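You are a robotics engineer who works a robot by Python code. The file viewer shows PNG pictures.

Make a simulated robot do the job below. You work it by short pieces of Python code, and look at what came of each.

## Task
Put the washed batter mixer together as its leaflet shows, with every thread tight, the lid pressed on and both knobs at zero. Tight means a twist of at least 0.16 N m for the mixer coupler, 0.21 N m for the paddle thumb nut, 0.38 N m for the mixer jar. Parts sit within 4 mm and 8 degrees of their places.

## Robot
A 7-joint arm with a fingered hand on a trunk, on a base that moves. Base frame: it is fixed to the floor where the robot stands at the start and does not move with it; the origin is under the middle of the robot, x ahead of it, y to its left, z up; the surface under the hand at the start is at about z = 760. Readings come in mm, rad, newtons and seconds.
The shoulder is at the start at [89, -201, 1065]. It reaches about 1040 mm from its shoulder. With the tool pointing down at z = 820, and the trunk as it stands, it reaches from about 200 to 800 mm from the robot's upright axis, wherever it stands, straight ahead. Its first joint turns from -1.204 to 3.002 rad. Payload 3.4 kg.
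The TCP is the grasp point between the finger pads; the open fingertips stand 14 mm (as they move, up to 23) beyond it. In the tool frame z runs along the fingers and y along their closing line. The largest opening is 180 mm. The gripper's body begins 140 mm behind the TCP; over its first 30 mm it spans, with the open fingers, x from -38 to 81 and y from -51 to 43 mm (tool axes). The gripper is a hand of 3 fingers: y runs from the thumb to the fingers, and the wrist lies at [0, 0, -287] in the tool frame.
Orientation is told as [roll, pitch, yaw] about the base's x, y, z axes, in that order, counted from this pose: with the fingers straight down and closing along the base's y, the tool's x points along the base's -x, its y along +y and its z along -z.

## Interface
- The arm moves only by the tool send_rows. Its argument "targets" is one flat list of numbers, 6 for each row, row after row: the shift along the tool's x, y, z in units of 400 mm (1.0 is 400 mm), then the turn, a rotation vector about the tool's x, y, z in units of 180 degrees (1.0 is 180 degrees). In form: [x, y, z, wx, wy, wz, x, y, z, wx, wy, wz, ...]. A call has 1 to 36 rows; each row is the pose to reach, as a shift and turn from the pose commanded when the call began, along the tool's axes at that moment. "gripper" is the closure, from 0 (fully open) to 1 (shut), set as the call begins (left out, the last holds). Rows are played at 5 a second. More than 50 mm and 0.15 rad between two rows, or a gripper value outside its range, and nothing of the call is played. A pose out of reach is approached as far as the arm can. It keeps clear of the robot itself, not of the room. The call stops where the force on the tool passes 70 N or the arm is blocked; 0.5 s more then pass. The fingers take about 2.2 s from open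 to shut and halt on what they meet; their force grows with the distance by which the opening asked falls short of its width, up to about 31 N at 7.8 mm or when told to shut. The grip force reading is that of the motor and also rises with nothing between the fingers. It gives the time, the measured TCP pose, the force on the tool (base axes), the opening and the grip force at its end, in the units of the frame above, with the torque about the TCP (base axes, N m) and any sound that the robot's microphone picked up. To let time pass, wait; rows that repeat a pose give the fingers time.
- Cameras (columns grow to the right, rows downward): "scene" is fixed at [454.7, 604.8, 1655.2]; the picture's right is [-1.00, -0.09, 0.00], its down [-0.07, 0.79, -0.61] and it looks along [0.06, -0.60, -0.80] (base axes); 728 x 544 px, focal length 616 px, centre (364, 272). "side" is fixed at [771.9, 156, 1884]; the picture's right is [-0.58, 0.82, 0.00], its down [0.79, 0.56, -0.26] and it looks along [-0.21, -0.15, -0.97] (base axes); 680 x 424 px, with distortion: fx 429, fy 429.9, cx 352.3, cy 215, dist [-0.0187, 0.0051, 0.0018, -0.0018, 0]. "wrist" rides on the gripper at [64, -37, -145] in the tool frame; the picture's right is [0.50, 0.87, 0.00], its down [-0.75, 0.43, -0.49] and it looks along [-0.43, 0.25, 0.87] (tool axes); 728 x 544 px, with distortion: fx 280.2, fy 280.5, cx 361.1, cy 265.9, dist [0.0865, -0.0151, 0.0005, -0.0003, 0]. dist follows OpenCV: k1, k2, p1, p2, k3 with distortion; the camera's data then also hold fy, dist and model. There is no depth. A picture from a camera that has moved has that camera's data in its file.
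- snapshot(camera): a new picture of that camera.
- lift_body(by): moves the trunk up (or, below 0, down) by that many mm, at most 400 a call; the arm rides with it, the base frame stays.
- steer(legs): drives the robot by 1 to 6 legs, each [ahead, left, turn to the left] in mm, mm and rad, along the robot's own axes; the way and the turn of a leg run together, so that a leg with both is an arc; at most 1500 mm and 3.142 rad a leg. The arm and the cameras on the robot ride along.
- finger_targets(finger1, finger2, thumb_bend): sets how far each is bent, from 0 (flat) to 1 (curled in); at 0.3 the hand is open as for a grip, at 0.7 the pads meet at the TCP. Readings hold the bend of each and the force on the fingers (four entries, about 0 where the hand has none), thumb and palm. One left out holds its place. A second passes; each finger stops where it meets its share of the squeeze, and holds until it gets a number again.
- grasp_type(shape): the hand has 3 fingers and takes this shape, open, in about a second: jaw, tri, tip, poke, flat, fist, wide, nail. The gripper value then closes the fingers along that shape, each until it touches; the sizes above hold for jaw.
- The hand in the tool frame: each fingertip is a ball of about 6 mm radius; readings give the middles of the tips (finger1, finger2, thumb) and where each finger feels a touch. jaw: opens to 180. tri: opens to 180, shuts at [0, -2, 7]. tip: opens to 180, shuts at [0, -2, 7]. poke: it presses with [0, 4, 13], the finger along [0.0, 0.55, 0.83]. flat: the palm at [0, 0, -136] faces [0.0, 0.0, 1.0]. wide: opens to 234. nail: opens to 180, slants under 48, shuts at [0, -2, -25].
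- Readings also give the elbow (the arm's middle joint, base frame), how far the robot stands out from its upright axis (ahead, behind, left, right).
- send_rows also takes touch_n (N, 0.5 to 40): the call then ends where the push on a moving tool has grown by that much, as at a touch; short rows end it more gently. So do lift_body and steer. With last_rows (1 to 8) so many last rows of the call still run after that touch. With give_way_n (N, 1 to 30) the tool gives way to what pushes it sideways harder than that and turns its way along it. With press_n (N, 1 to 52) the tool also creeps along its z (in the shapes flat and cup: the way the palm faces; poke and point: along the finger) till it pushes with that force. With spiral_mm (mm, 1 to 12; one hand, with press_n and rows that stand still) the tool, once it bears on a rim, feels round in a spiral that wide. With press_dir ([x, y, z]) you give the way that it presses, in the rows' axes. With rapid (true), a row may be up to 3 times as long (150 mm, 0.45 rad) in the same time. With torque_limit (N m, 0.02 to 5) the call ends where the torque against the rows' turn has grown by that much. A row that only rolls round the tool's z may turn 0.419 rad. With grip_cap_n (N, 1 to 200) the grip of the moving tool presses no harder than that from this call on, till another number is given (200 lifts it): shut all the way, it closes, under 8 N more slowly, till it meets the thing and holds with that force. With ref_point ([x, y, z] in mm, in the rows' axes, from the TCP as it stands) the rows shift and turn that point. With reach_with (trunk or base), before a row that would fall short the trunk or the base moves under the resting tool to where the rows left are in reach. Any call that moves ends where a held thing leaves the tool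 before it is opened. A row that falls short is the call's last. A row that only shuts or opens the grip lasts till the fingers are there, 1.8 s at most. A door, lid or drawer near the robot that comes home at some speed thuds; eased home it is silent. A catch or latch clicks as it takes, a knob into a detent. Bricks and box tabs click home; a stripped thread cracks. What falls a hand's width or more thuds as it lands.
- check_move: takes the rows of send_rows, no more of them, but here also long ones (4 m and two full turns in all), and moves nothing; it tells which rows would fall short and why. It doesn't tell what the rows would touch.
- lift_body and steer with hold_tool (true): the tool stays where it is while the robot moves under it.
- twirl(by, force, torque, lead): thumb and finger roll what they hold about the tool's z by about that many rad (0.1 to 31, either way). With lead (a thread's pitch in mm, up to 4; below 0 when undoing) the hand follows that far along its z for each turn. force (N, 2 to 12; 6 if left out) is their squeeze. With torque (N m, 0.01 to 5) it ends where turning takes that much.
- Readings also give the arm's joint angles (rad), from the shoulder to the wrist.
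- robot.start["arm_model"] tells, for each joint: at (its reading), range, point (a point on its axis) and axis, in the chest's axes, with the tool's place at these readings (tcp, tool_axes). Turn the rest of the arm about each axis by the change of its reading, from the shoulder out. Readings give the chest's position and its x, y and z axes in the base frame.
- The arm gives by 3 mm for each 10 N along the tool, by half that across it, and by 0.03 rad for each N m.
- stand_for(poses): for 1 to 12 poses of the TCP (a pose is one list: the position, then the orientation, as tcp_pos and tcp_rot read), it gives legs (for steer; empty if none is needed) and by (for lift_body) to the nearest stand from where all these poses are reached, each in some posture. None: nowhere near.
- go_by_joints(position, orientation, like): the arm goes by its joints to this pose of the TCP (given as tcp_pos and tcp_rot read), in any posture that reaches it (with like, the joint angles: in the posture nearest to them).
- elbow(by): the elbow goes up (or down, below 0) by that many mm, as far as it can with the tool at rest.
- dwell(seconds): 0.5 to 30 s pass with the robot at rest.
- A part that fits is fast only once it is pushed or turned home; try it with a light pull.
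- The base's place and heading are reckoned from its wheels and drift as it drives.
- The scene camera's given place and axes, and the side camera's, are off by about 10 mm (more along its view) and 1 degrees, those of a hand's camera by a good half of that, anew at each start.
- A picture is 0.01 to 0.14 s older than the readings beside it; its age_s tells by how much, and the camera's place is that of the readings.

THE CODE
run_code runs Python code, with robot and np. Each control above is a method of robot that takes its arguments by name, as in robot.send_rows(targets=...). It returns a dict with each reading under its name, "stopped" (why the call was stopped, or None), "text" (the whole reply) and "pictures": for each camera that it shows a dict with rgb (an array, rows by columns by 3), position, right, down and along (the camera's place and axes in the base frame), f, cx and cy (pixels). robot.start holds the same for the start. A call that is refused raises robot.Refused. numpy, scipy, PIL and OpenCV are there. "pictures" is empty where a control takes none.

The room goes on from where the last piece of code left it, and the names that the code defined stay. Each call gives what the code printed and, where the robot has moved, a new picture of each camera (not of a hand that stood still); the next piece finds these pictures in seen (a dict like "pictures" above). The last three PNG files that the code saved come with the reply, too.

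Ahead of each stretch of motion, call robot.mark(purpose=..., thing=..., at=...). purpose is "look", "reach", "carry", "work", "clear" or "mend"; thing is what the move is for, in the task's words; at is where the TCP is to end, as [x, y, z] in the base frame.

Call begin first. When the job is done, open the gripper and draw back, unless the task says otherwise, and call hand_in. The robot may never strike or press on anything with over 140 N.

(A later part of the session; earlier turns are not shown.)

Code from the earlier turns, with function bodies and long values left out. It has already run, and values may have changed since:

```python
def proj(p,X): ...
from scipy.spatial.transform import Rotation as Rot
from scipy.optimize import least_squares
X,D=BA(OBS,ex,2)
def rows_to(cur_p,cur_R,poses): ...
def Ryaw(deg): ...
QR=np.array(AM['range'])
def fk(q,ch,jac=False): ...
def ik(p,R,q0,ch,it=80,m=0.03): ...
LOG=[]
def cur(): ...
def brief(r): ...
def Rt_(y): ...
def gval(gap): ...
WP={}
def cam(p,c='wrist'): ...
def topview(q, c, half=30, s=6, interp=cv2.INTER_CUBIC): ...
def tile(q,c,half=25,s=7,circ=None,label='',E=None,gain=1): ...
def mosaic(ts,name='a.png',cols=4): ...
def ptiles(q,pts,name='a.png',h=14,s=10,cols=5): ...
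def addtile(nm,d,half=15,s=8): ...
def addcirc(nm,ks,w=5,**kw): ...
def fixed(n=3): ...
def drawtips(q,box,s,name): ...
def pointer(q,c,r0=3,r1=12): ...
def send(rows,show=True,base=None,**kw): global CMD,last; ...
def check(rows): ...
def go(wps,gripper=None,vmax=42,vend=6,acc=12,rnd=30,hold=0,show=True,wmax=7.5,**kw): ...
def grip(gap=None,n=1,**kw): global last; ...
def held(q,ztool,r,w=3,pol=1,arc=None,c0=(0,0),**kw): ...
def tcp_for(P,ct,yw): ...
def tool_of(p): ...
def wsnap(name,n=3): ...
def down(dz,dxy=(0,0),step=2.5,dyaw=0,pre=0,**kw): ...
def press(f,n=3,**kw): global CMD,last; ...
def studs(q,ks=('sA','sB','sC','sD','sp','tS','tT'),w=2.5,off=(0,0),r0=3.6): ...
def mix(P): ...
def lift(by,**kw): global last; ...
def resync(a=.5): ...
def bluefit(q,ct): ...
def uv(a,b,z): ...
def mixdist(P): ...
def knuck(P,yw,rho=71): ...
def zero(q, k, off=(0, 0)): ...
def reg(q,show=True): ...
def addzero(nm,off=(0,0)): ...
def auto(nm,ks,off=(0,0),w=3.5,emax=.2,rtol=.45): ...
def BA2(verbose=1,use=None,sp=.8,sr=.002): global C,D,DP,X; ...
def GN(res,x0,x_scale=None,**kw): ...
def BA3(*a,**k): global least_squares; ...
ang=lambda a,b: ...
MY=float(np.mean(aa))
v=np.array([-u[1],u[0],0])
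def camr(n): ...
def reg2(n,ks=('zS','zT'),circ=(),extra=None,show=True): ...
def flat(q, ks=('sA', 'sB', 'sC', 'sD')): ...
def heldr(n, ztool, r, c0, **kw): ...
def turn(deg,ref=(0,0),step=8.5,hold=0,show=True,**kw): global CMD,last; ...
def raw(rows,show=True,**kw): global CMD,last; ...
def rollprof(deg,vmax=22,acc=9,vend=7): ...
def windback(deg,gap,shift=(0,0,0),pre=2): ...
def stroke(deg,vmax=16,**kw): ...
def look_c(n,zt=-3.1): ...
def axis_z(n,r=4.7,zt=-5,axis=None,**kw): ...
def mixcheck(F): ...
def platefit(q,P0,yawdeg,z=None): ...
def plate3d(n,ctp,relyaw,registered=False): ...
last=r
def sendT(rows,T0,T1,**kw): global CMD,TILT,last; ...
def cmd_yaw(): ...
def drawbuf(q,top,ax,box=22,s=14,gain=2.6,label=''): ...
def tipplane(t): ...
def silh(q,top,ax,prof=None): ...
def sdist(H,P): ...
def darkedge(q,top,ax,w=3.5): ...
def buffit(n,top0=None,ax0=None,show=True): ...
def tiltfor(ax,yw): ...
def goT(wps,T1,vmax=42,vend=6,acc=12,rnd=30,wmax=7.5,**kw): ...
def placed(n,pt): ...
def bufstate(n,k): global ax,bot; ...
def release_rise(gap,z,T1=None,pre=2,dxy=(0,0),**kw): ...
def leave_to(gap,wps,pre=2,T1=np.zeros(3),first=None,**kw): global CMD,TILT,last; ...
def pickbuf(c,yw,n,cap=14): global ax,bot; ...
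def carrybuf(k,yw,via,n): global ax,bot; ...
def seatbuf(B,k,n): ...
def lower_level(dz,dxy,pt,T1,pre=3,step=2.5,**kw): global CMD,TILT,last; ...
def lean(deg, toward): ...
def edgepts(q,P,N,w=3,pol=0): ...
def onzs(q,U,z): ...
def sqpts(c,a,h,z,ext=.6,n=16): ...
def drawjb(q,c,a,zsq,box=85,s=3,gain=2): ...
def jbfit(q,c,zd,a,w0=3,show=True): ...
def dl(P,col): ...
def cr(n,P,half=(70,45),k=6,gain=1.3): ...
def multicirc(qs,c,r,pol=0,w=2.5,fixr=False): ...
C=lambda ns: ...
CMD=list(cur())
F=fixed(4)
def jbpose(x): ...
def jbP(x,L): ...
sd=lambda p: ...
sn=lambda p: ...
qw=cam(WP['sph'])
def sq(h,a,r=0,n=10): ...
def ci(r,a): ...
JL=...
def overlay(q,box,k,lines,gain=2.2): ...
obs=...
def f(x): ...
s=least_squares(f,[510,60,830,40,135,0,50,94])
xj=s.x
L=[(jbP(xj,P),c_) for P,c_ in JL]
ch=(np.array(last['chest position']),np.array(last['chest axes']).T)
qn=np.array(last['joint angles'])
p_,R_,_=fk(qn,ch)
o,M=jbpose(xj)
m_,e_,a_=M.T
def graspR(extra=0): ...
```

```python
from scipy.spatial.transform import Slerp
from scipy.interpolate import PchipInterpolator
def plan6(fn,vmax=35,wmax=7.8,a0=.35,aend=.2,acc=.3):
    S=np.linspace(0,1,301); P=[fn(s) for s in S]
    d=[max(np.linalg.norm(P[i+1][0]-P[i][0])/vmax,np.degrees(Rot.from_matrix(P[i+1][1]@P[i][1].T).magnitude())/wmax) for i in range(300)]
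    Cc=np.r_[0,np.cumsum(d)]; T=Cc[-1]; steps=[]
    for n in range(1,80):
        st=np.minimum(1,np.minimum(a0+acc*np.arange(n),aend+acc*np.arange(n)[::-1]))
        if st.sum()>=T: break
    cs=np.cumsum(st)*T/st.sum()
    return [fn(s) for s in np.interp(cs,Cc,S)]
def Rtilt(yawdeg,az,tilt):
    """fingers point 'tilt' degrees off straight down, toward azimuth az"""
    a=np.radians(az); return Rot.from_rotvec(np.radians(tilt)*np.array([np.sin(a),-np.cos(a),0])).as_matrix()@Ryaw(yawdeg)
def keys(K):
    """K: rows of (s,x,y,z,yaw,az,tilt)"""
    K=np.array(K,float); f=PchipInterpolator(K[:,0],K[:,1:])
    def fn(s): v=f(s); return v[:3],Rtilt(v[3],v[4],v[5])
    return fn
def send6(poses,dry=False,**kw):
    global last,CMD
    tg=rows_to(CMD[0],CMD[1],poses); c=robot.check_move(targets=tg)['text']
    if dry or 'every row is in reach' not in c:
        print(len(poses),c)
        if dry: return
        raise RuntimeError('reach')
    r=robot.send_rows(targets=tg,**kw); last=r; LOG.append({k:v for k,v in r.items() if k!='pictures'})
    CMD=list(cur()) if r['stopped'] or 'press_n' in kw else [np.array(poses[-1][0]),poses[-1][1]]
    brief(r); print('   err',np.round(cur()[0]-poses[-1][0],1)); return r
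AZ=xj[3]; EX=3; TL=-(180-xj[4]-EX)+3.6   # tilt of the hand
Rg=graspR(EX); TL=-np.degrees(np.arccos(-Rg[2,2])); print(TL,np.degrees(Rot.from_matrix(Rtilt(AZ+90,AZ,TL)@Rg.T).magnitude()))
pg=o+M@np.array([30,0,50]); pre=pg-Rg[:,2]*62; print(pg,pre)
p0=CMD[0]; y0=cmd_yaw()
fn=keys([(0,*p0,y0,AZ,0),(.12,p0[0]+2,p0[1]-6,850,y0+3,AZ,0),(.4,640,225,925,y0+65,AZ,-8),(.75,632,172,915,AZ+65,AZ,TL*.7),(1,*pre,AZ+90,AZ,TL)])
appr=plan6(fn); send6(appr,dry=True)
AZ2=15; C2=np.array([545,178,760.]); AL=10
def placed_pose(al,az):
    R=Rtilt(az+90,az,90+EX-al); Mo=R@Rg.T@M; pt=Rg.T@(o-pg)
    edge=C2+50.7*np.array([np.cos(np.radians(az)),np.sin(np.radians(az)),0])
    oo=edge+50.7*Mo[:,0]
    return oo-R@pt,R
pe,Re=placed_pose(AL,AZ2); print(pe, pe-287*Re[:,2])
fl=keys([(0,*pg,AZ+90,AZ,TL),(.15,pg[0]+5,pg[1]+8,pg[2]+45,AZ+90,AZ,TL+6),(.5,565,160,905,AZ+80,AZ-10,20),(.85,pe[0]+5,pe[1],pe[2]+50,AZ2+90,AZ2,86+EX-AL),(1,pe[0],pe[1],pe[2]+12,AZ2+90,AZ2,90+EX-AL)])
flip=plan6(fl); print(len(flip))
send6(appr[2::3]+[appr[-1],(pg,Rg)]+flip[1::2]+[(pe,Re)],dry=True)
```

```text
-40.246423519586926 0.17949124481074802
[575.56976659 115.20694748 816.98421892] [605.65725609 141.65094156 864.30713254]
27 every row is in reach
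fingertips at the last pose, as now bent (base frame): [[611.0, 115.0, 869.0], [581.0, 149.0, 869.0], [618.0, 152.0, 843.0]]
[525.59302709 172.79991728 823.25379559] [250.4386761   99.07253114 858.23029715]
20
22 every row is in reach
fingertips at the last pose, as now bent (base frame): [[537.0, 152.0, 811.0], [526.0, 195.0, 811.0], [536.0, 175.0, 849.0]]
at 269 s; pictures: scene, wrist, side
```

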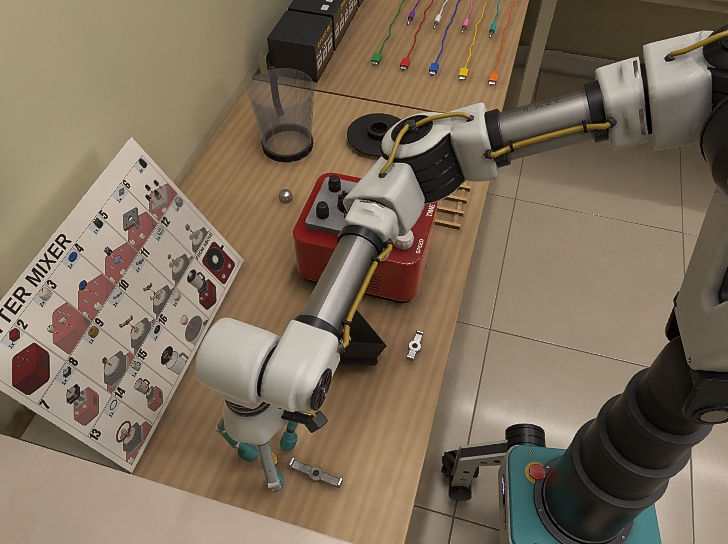

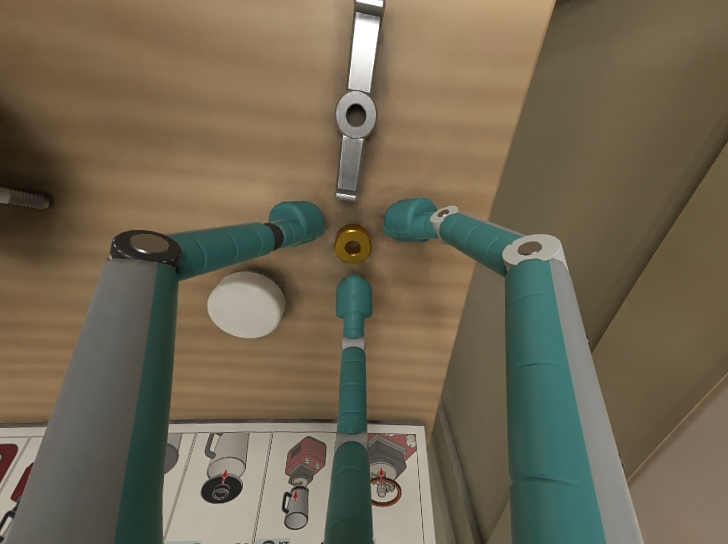

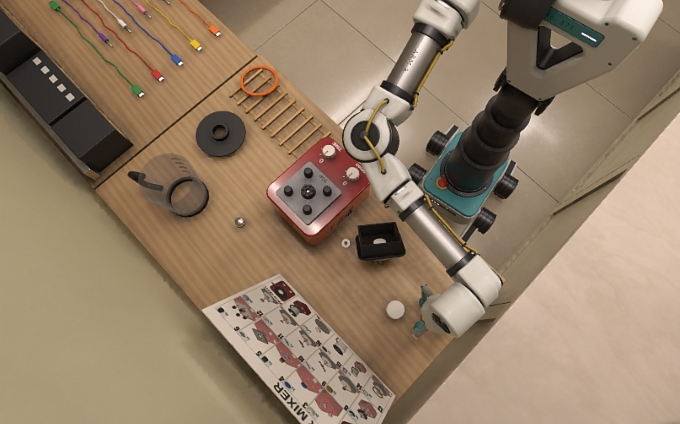

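```python
def handpts(r=(25,25,25),nail=False):
    P=[]
    for rr,d in zip(r,[(.866,.5),(-.866,.5),(0,-1)]):
        if nail: ch_=[(rr,-25,7.5),(rr+12,-33,10),(rr+27,-42,8),(92,-85,12),(30,-140,14)]
        else: ch_=[(rr,7,7.5),(rr+3,-2,11),(rr+.35*max(0,70-rr),-20,9),(70+.25*(rr-15),-65,12),(30,-140,14)]
        for a,b in zip(ch_[:-1],ch_[1:]):
            for t in np.linspace(0,1,5): v=np.array(a)*(1-t)+np.array(b)*t; P.append((v[0]*d[0],v[0]*d[1],v[1],v[2]))
    P+=[(64,-37,-152,26),(45,-26,-170,20),(0,0,-170,50),(0,0,-220,42),(0,0,-287,72)]
    return np.array(P,float)
def sbox(c,Mx,h): return lambda P:(lambda d:np.linalg.norm(np.maximum(d,0),axis=1)+np.minimum(d.max(1),0))(np.abs((P-c)@Mx)-h)
def scyl(c,r,z0,z1,Mx=np.eye(3)):
    c=np.r_[c[:2],0] if len(c)==2 else np.array(c,float)
    def f(P):
        Q=(P-c)@Mx; d=np.c_[np.linalg.norm(Q[:,:2],axis=1)-r,np.abs(Q[:,2]-(z0+z1)/2)-(z1-z0)/2]; return np.linalg.norm(np.maximum(d,0),axis=1)+np.minimum(d.max(1),0)
    return f
Rz_=lambda a:Rot.from_euler('z',a,degrees=True).as_matrix()
def smin(*fs): return lambda P:np.min([f(P) for f in fs],0)
def sjb(o,Mx): return smin(sbox(o+Mx@[0,0,17],Mx,np.array([50.7,50.7,17])),sbox(o+Mx@[0,0,36],Mx,np.array([60,60,2.2])),scyl(o,45.6,38,50.5,Mx),scyl(o,4,50,98,Mx))
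lfn=np.cross(np.array([832.9,331.9,760])-[758.5,-82.3,760],np.array([904.9,-106.2,1023.2])-[758.5,-82.3,760]); lfn/=np.linalg.norm(lfn); lfn*=-np.sign(lfn[0])
lfa=np.array([74.4,414.2,0])/420.8; lfb=np.cross(lfn,lfa); lfb*=np.sign(lfb[2])
OBS={'table':sbox(uv(100,-50,740),Rz_(MY),np.array([323,548,19.8])),
 'mixer':smin(sbox(uv(-40,0,822),Rz_(MY),np.array([108,85,62.4])),scyl(X['kS'][:2],18,884,904.3),scyl(X['kT'][:2],18,884,904.3),sbox(uv(0,0,903),Rz_(MY),np.array([45,45,20])),sbox(uv(0,0,891),Rz_(MY),np.array([56,56,7.3]))),
 'counter':sbox(np.array([600,433,700])+300*v,Rz_(MY),np.array([900,300,322])),
 'leaflet':sbox(np.array([758.5,-82.3,760])+210*lfa+151*lfb,np.c_[lfa,lfb,lfn],np.array([212,152,2])),
 'cap':scyl(X['cap'][:2],22.5,760,783.5),'spc':scyl(X['spc'][:2],12,760,770.4),'wash':scyl(X['wash'][:2],12,760,765),
 'pl':sbox(np.r_[X['pl'][:2],770],Rz_(-15),np.array([41,7,10])),'ps':sbox(np.r_[X['ps'][:2],769],Rz_(80),np.array([31,7,9])),
 'nut':scyl(X['nut'][:2],14,760,790),'jar':scyl(np.array([738,-412.]),70,760,960),'lid':scyl(X['lid'][:2],66,760,790),
 'jb':sjb(o,M)}
def clear(poses,r=(25,25,25),nail=False,extra=None,skip=(),top=4):
    H=handpts(r,nail)
    if extra is not None: H=np.r_[H,extra]
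    res={}
    for i,(p,R) in enumerate(poses):
        if np.ndim(R)==0: R=Rt_(R)
        W=p+H[:,:3]@R.T
        for k,f in OBS.items():
            if k in skip: continue
            d=f(W)-H[:,3]; j=d.argmin()
            if k not in res or d[j]<res[k][0]: res[k]=(round(float(d[j]),1),i,int(j))
    print('clearance',sorted(res.items(),key=lambda kv:kv[1][0])[:top])
clear(appr[2:],(75,75,75),top=6)
clear([(pre+(pg-pre)*t,Rg) for t in np.linspace(0,1,8)],(76,76,28),top=6)
JBH=np.array([np.r_[Rg.T@(o+M@np.array(l_,float)-pg),1] for l_ in list(sq(50.7,0))+list(sq(60,38,14))+[(0,0,98)]])
clear(flip+[(pe,Re)],(65,65,6),skip=('jb',),top=6)
clear(flip,(65,65,6),skip=('jb',),extra=JBH,top=6)
```

```text
clearance [('cap', (24.4, 24, 44)), ('jb', (26.0, 24, 20)), ('table', (43.2, 24, 40)), ('counter', (57.5, 0, 14)), ('pl', (75.4, 0, 0)), ('spc', (88.0, 0, 0))]
clearance [('jb', (6.1, 7, 9)), ('table', (26.3, 7, 40)), ('cap', (27.9, 7, 54)), ('wash', (65.5, 7, 0)), ('mixer', (67.2, 7, 4)), ('counter', (82.1, 0, 64))]
clearance [('ps', (15.6, 20, 16)), ('table', (18.4, 20, 14)), ('cap', (43.7, 0, 54)), ('mixer', (58.6, 20, 60)), ('pl', (71.6, 20, 24)), ('wash', (76.7, 0, 0))]
clearance [('table', (10.2, 0, 101)), ('wash', (18.9, 0, 97)), ('ps', (25.4, 19, 16)), ('mixer', (41.0, 0, 71)), ('cap', (43.7, 0, 54)), ('pl', (48.2, 19, 105))]
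at 269 s; pictures: none, as the robot has not moved
```

```python
robot.mark(purpose='mend',thing='jar base',at=[float(x_) for x_ in pg])
send6(appr,gripper=float(gval(140)))
q=cam(wsnap('m1')); F=fixed(2)
JL=[(sq(50.7,0),(0,255,0)),(sq(50.7,34),(0,160,0)),(sq(60,34,14),(255,0,255)),(sq(60,38,14),(255,0,0)),(ci(45.6,50.3),(0,255,255)),(np.array([(0,0,50),(0,0,97)]),(255,255,0))]
L=[(jbP(xj,P),c_) for P,c_ in JL]
mosaic([overlay(q,(200,90,520,400),4,L,gain=2)],'ov.png')
```

```text
t 274.7 stop: None | p [606.8, 142.3, 864.6] rot [ 40.5   0.1 131.6] F [-0.5, -0.9, 0.1] T [-0.01, 0.02, 0.0] gap 141.2 ff 0.0
   tips [[65.8, 38.0, 8.0], [-64.7, 38.4, 7.6], [-0.5, -75.9, 8.2]] fF [0.0, 0.0, 0.0, 0.0, 0.0, 0.0] q [1.445, -0.143, -1.836, 0.744, 1.765, -1.99, -2.957]
   > joints allow a turn about the tool's z of: [6.109, 0.0]
   err [1.1 0.6 0.3]
at 275 s; pictures: scene, wrist, side, ov.png
```

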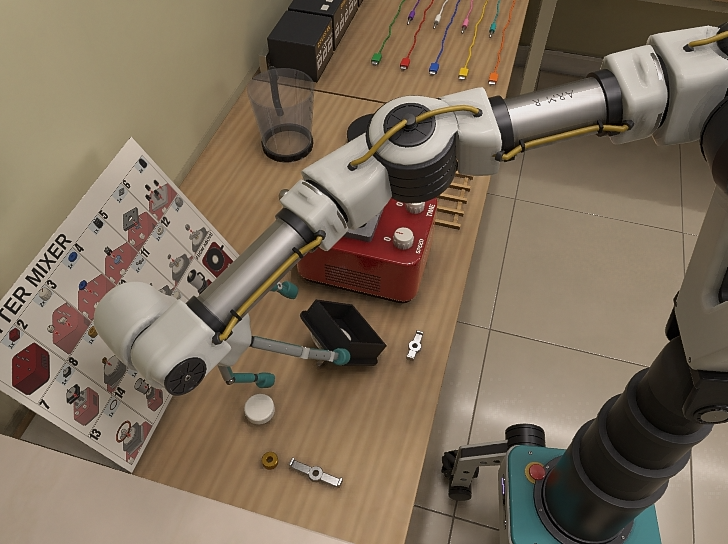

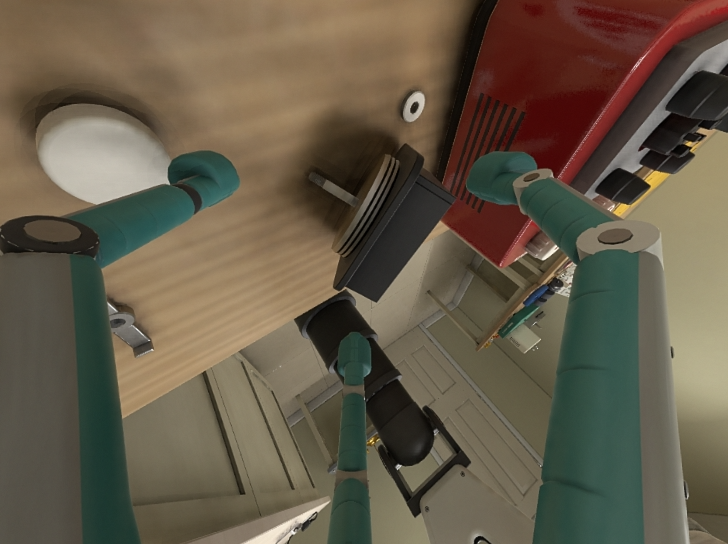

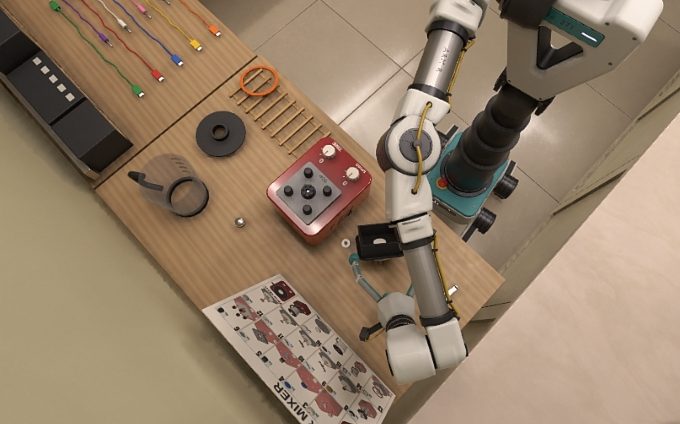

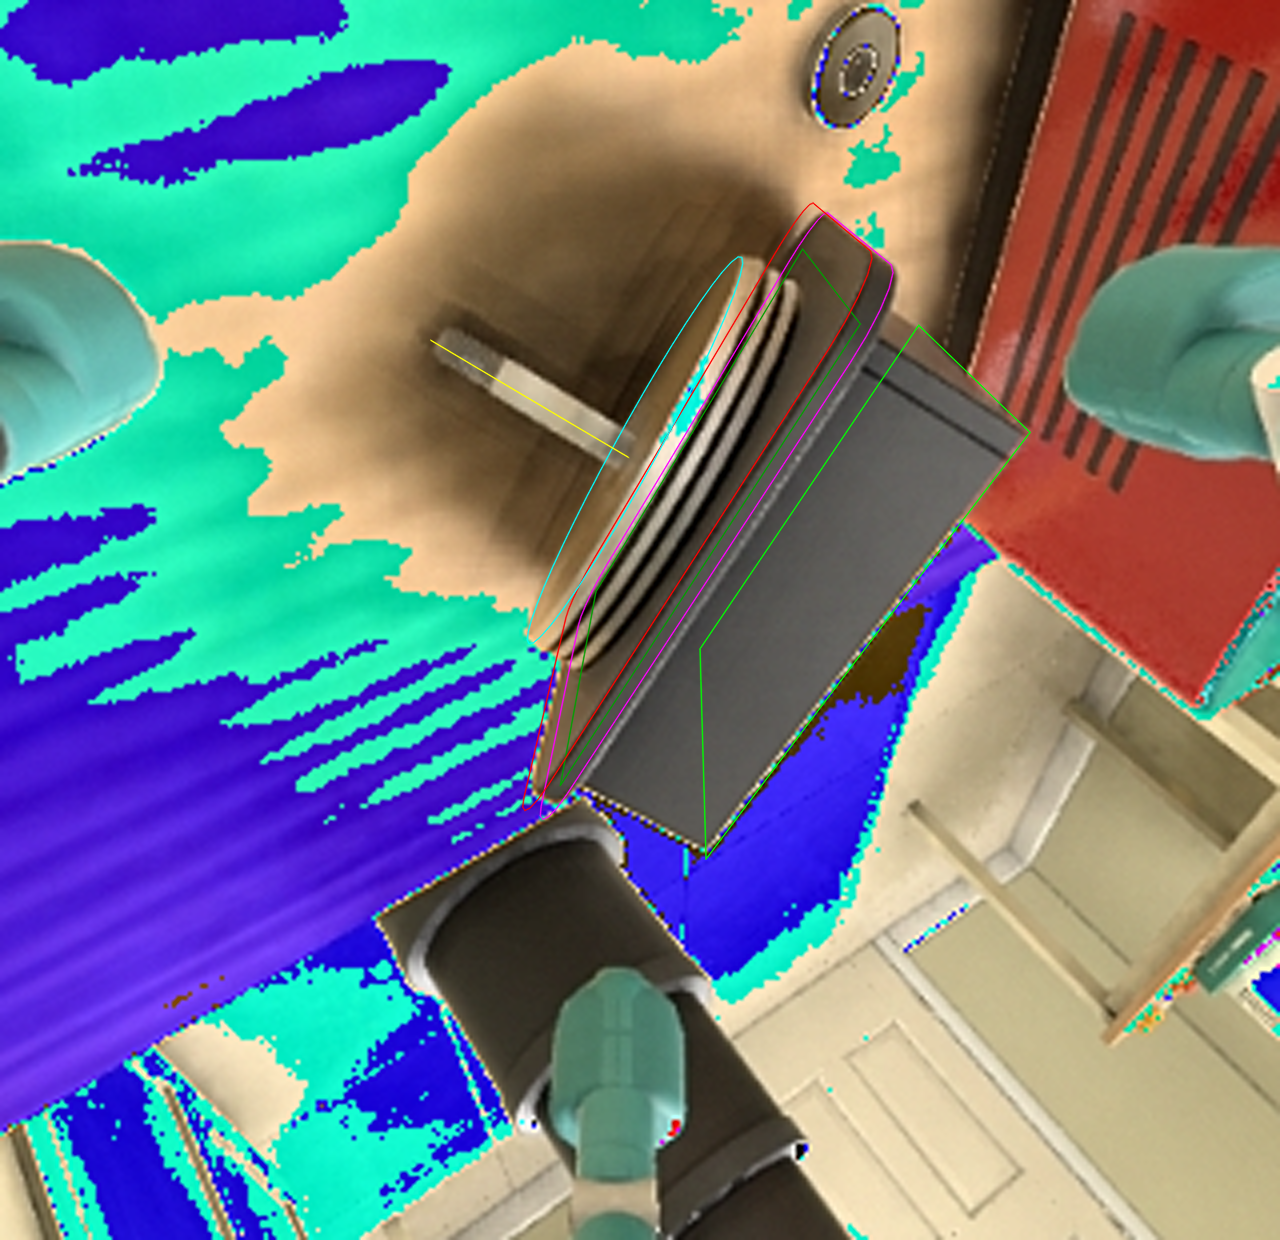

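```python
last=robot.finger_targets(thumb_bend=0.59); brief(last); print(last['bend'])
t=np.array(last['fingertips'])
assert 22<-t[2,1]<42 and abs(t[2,2]-7)<5
fn=lambda s:(pre+(pg-pre)*s,Rg)
send6(plan6(fn,vmax=14))
q=cam(wsnap('m2')); mosaic([overlay(q,(200,90,520,400),4,L,gain=1.6)],'ov.png')
```

```text
t 276.0 stop: None | p [606.7, 141.9, 864.2] rot [ 40.5   0.1 131.6] F [0.6, -0.2, -0.9] T [0.0, 0.0, -0.02] gap 81.1 ff 0.0
   tips [[65.8, 38.0, 8.0], [-64.7, 38.4, 7.6], [0.0, -31.2, 7.2]] fF [0.0, 0.0, 0.0, 0.1, 0.1, 0.0] q [1.445, -0.141, -1.836, 0.747, 1.765, -1.988, -2.955]
   > mean force: [-0.03, -0.03, 0.15]
[0.39, 0.39, 0.59]
t 278.0 stop: None | p [575.9, 114.1, 818.6] rot [ 40.5   0.1 131.6] F [-0.3, 0.5, 0.5] T [0.02, -0.02, 0.0] gap 81.1 ff 0.1
   tips [[65.8, 38.0, 8.0], [-64.7, 38.4, 7.6], [0.0, -31.2, 7.2]] fF [0.0, 0.0, 0.0, 0.0, 0.1, 0.0] q [1.414, 0.007, -1.868, 1.012, 1.773, -1.895, -2.829]
   > joints allow a turn about the tool's z of: [5.934, -0.175]
   err [ 0.3 -1.1  1.6]
at 278 s; pictures: scene, wrist, side, ov.png
```

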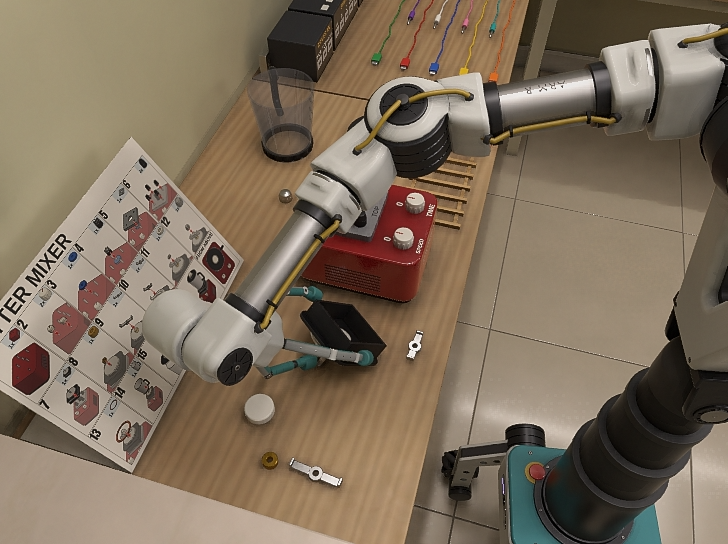

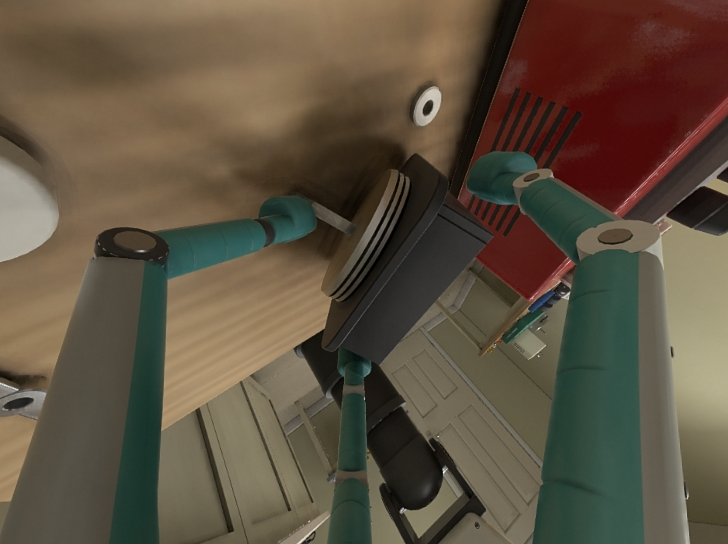

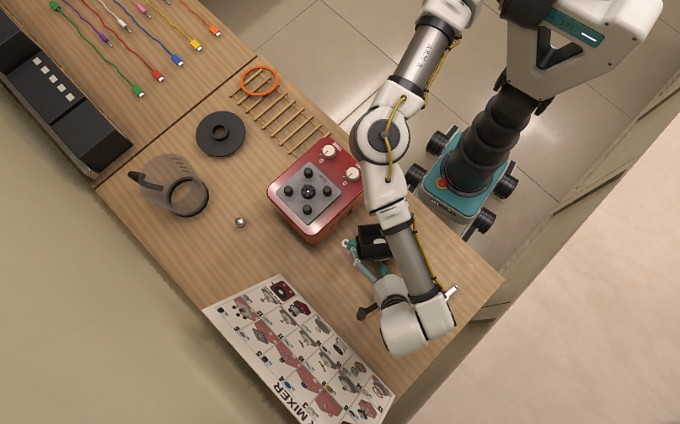

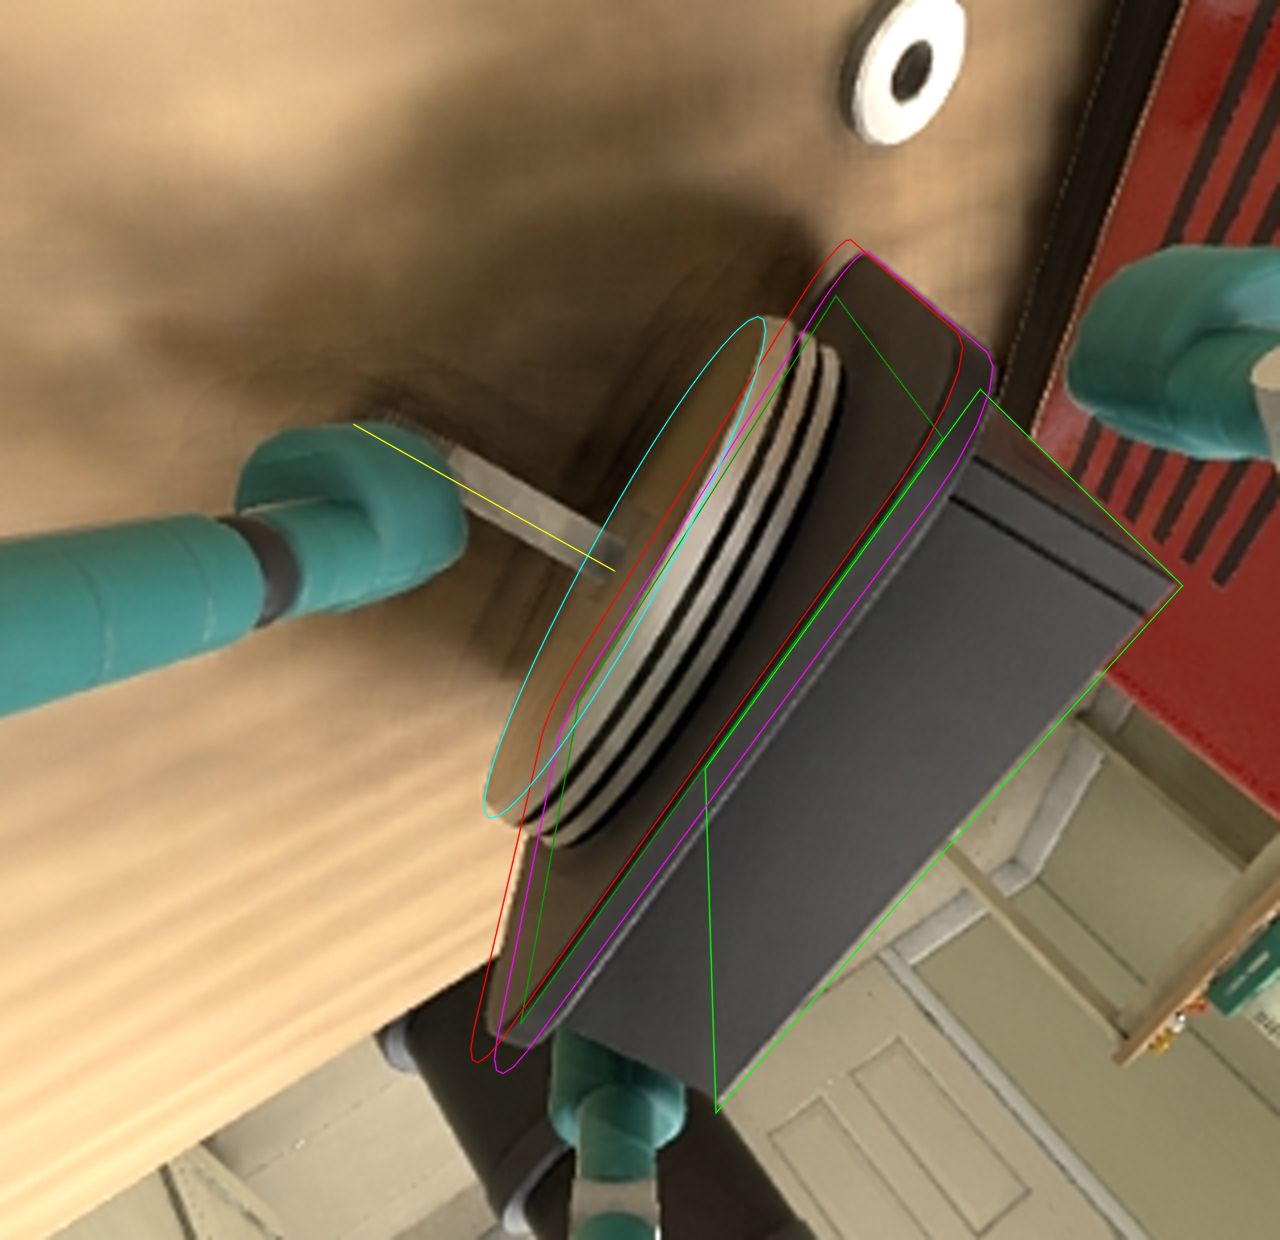

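```python
last=robot.finger_targets(finger1=0.56,finger2=0.56,thumb_bend=0.8); brief(last); print(last['bend'])
q=cam(wsnap('m3')); mosaic([overlay(q,(200,90,520,400),4,L,gain=1.6)],'ov.png')
```

```text
t 279.0 stop: None | p [575.8, 114.2, 818.1] rot [ 40.5   0.1 131.6] F [0.7, -0.6, 0.2] T [-0.01, 0.05, 0.0] gap 50.4 ff 17.7
   tips [[54.4, 30.7, 8.7], [-53.8, 32.8, 9.8], [-0.5, -4.7, 4.8]] fF [11.2, 10.9, 0.0, 0.1, 13.0, 0.0] q [1.412, 0.003, -1.868, 1.009, 1.772, -1.897, -2.831]
   > mean force: [0.02, 0.24, 0.91]
   > touch: [[51.4, 30.6, 8.9], [-50.4, 32.0, 9.1], [-0.3, -0.8, 2.5]]
[0.45, 0.45, 0.68]
at 279 s; pictures: scene, wrist, side, ov.png
```

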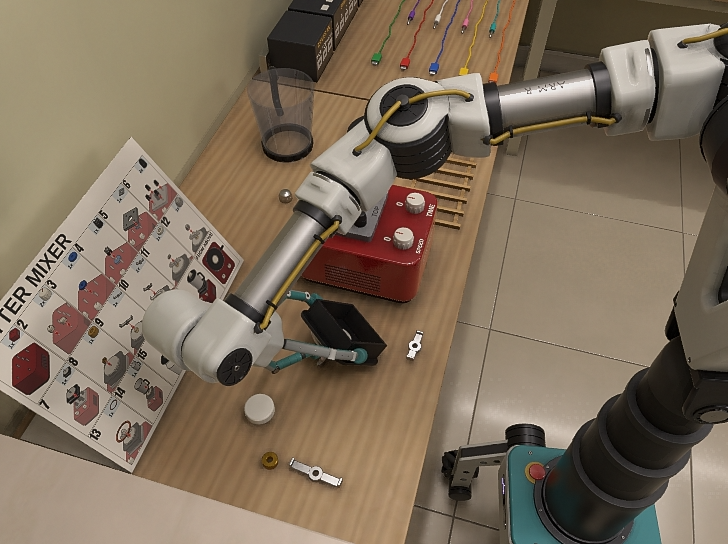

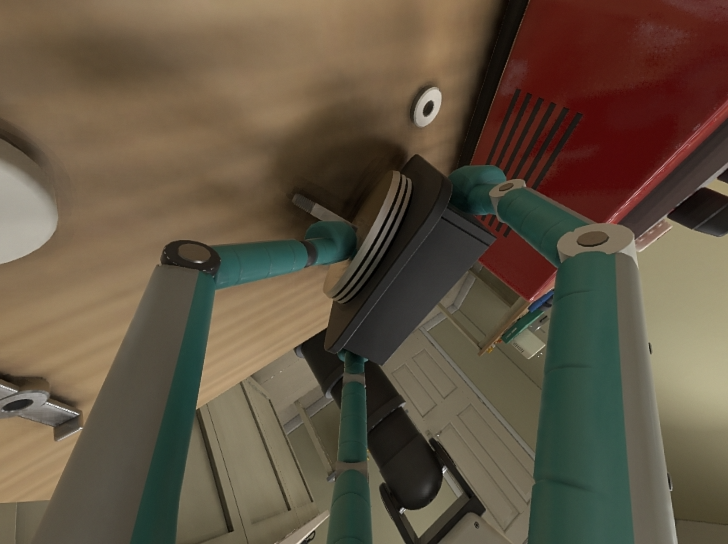

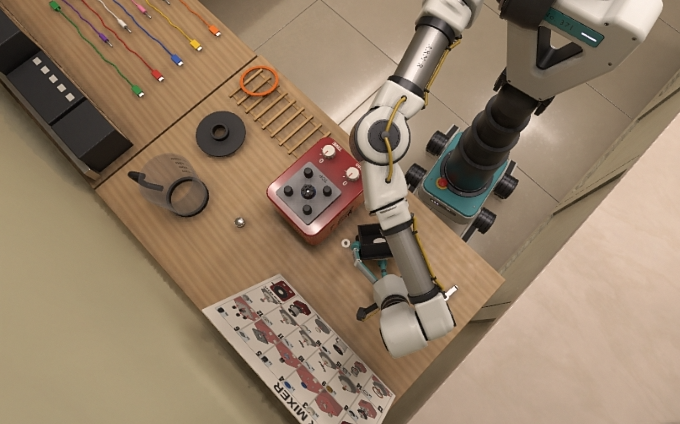

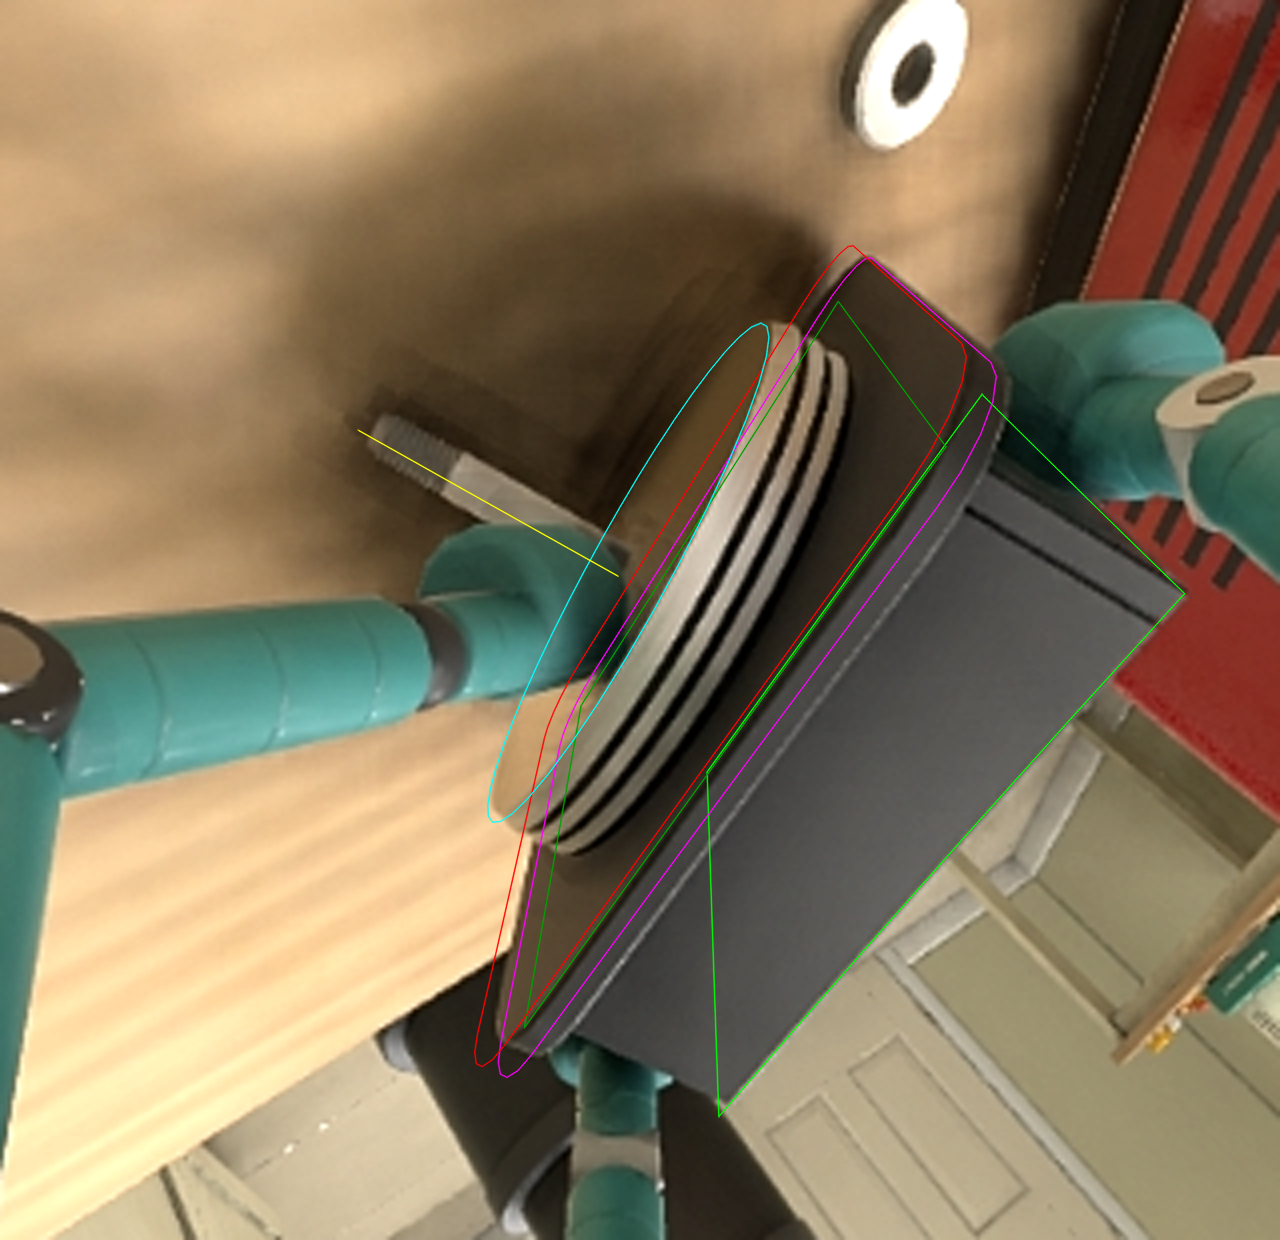

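```python
p1=pg+np.array([3,5,25.])
send6(plan6(lambda s:(pg+(p1-pg)*s,Rg),vmax=8))
def injb(n):
    q=cam(WP[n]); p,R=q['tcp']; return [((P-pg)@Rg@R.T+p,c_) for P,c_ in L],q
wsnap('m4'); L4,q=injb('m4'); mosaic([overlay(q,(200,90,520,400),4,L4,gain=1.6)],'ov.png')
```

```text
t 280.8 stop: None | p [580.7, 119.7, 842.5] rot [ 40.2   0.  131.7] F [0.1, 0.3, -3.1] T [0.04, -0.08, 0.01] gap 49.7 ff 16.7
   tips [[54.4, 30.7, 8.7], [-54.3, 31.7, 8.5], [-0.6, -3.5, 3.7]] fF [10.7, 10.4, 0.1, 0.1, 13.0, 0.0] q [1.443, 0.01, -1.838, 1.031, 1.785, -1.93, -2.813]
   > touch: [[51.1, 31.4, 9.2], [-49.8, 31.3, 8.2], [0.4, 0.4, 3.2]]
   > joints allow a turn about the tool's z of: [5.934, -0.175]
   err [ 2.1 -0.5  0.5]
at 281 s; pictures: scene, wrist, side, ov.png
```

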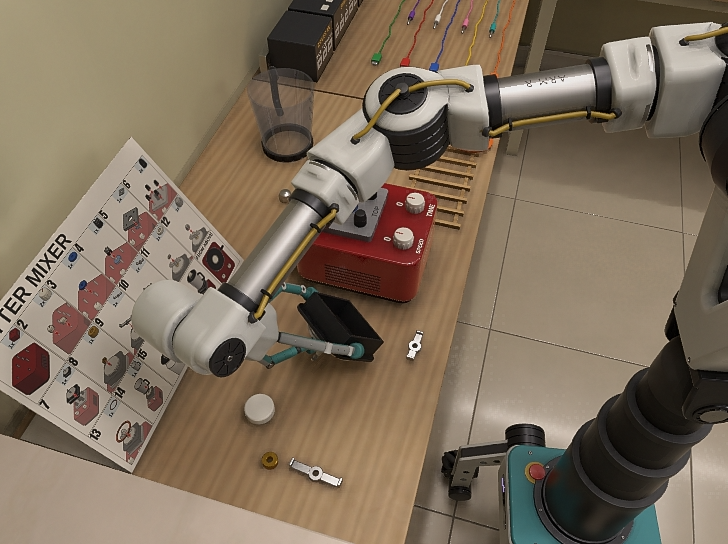

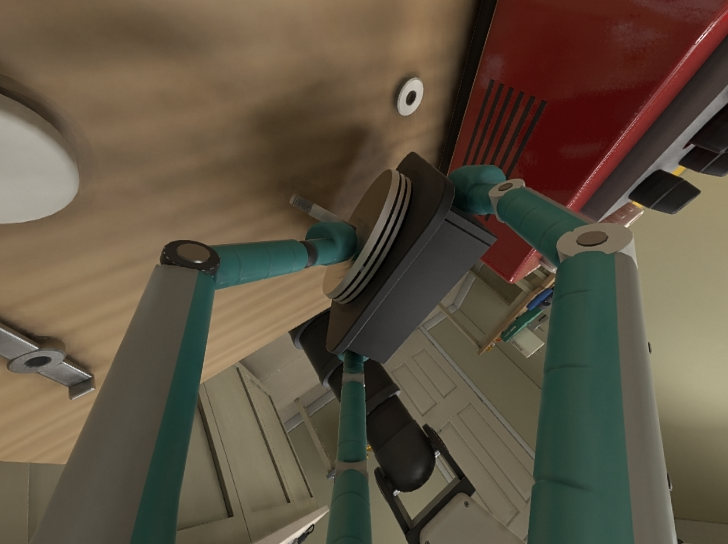

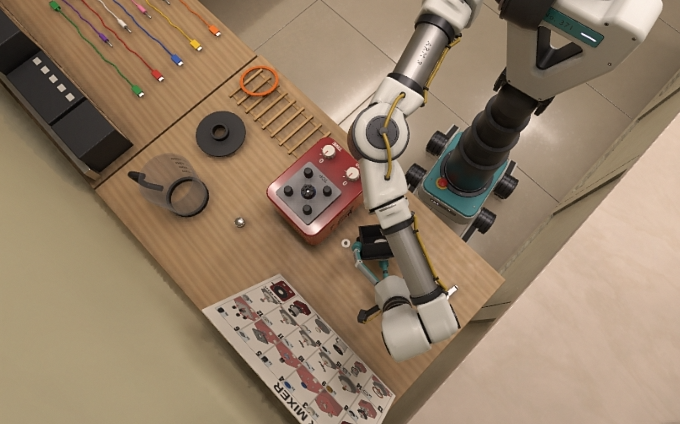

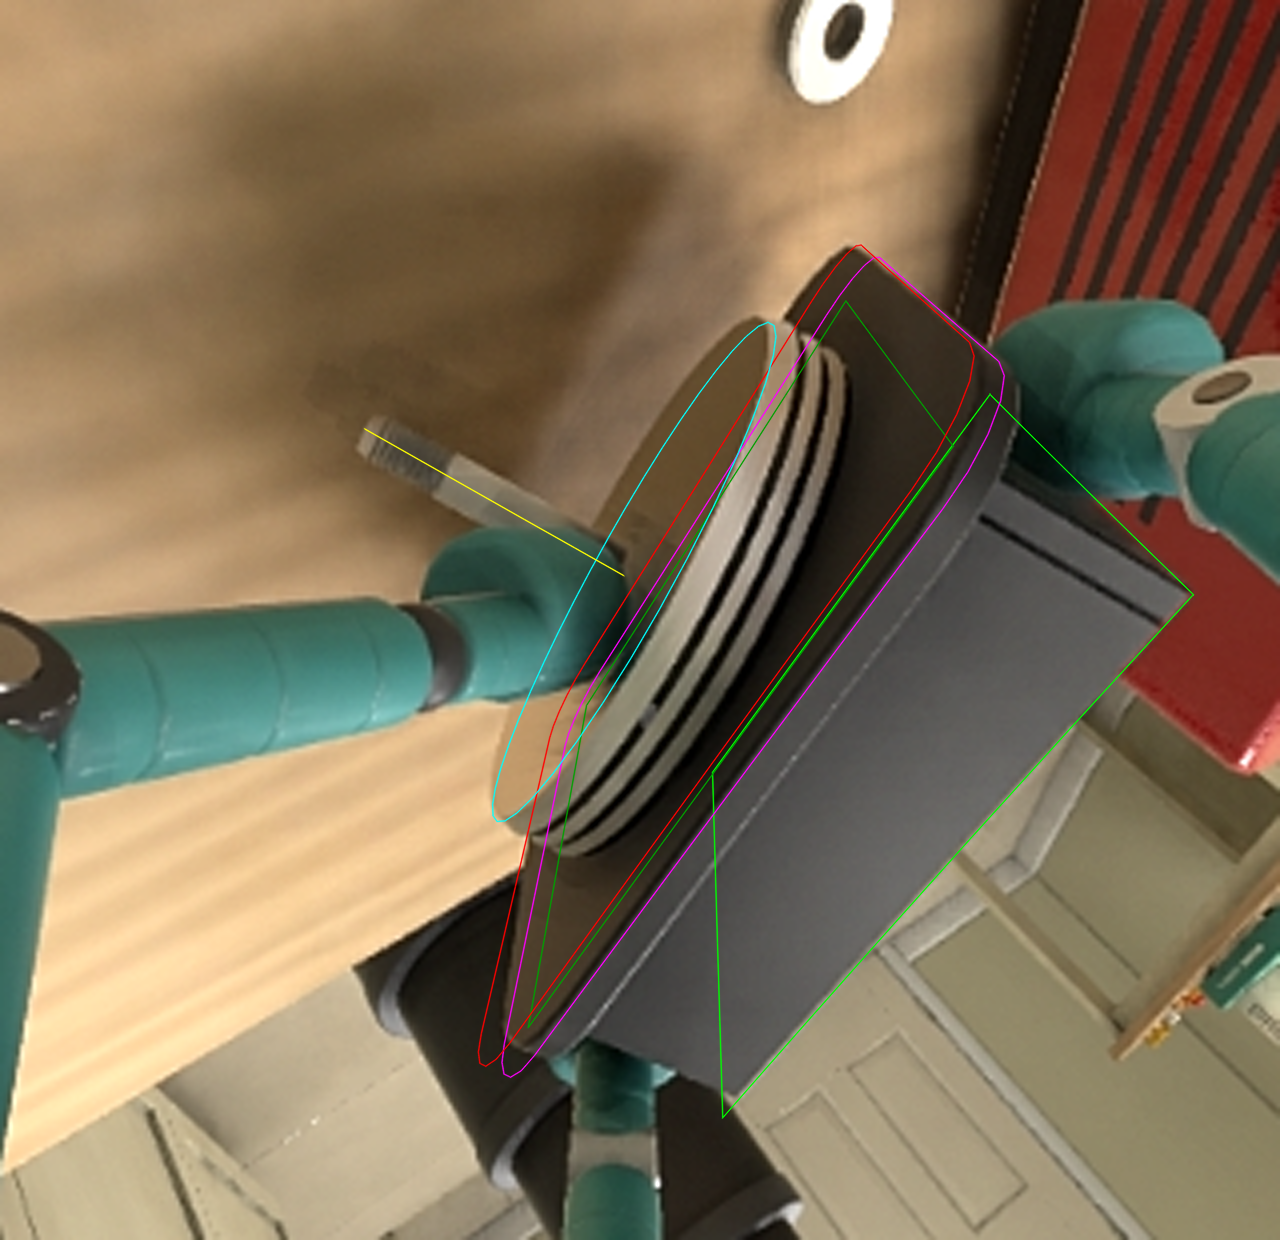

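```python
fl=keys([(0,*p1,AZ+90,AZ,TL),(.15,p1[0],p1[1]+12,p1[2]+22,AZ+90,AZ,TL+14),(.5,562,160,885,AZ+80,AZ-10,22),(.85,pe[0]+6,pe[1],pe[2]+42,AZ2+90,AZ2,80+EX-AL),(1,pe[0],pe[1],pe[2]+18,AZ2+90,AZ2,90+EX-AL)])
flip=plan6(fl,wmax=5.2,vmax=25,a0=.25,acc=.2); print(len(flip))
clear(flip,(63,63,4),skip=('jb',),extra=JBH,top=5)
send6(flip)
wsnap('m5'); L5,q=injb('m5'); F=fixed(2)
mosaic([overlay(q,(200,90,520,400),2.5,L5,gain=1.3),overlay(F['scene'],(290,310,440,440),6,L5,gain=1.5)],'ov.png')
```

```text
29
clearance [('table', (17.2, 28, 77)), ('wash', (30.7, 0, 98)), ('ps', (30.8, 28, 16)), ('mixer', (46.2, 0, 71)), ('pl', (49.6, 28, 77))]
t 287.8 stop: None | p [526.0, 172.1, 843.6] rot [-82.9   0.1 104.9] F [0.0, -0.6, -3.5] T [-0.03, 0.12, 0.01] gap 48.7 ff 15.3
   tips [[53.4, 32.5, 9.8], [-54.0, 31.1, 9.5], [-0.1, -0.9, 1.5]] fF [11.0, 10.5, 0.1, 0.0, 9.3, 0.0] q [0.777, 0.639, -2.051, 1.929, -1.025, -1.461, -1.117]
   > touch: [[51.2, 32.3, 9.2], [-50.1, 32.0, 8.6], [-0.1, 1.9, 1.8]]
   > joints allow a turn about the tool's z of: [4.363, -2.094]
   err [ 0.4 -0.7  2.3]
at 288 s; pictures: scene, wrist, side, ov.png
```

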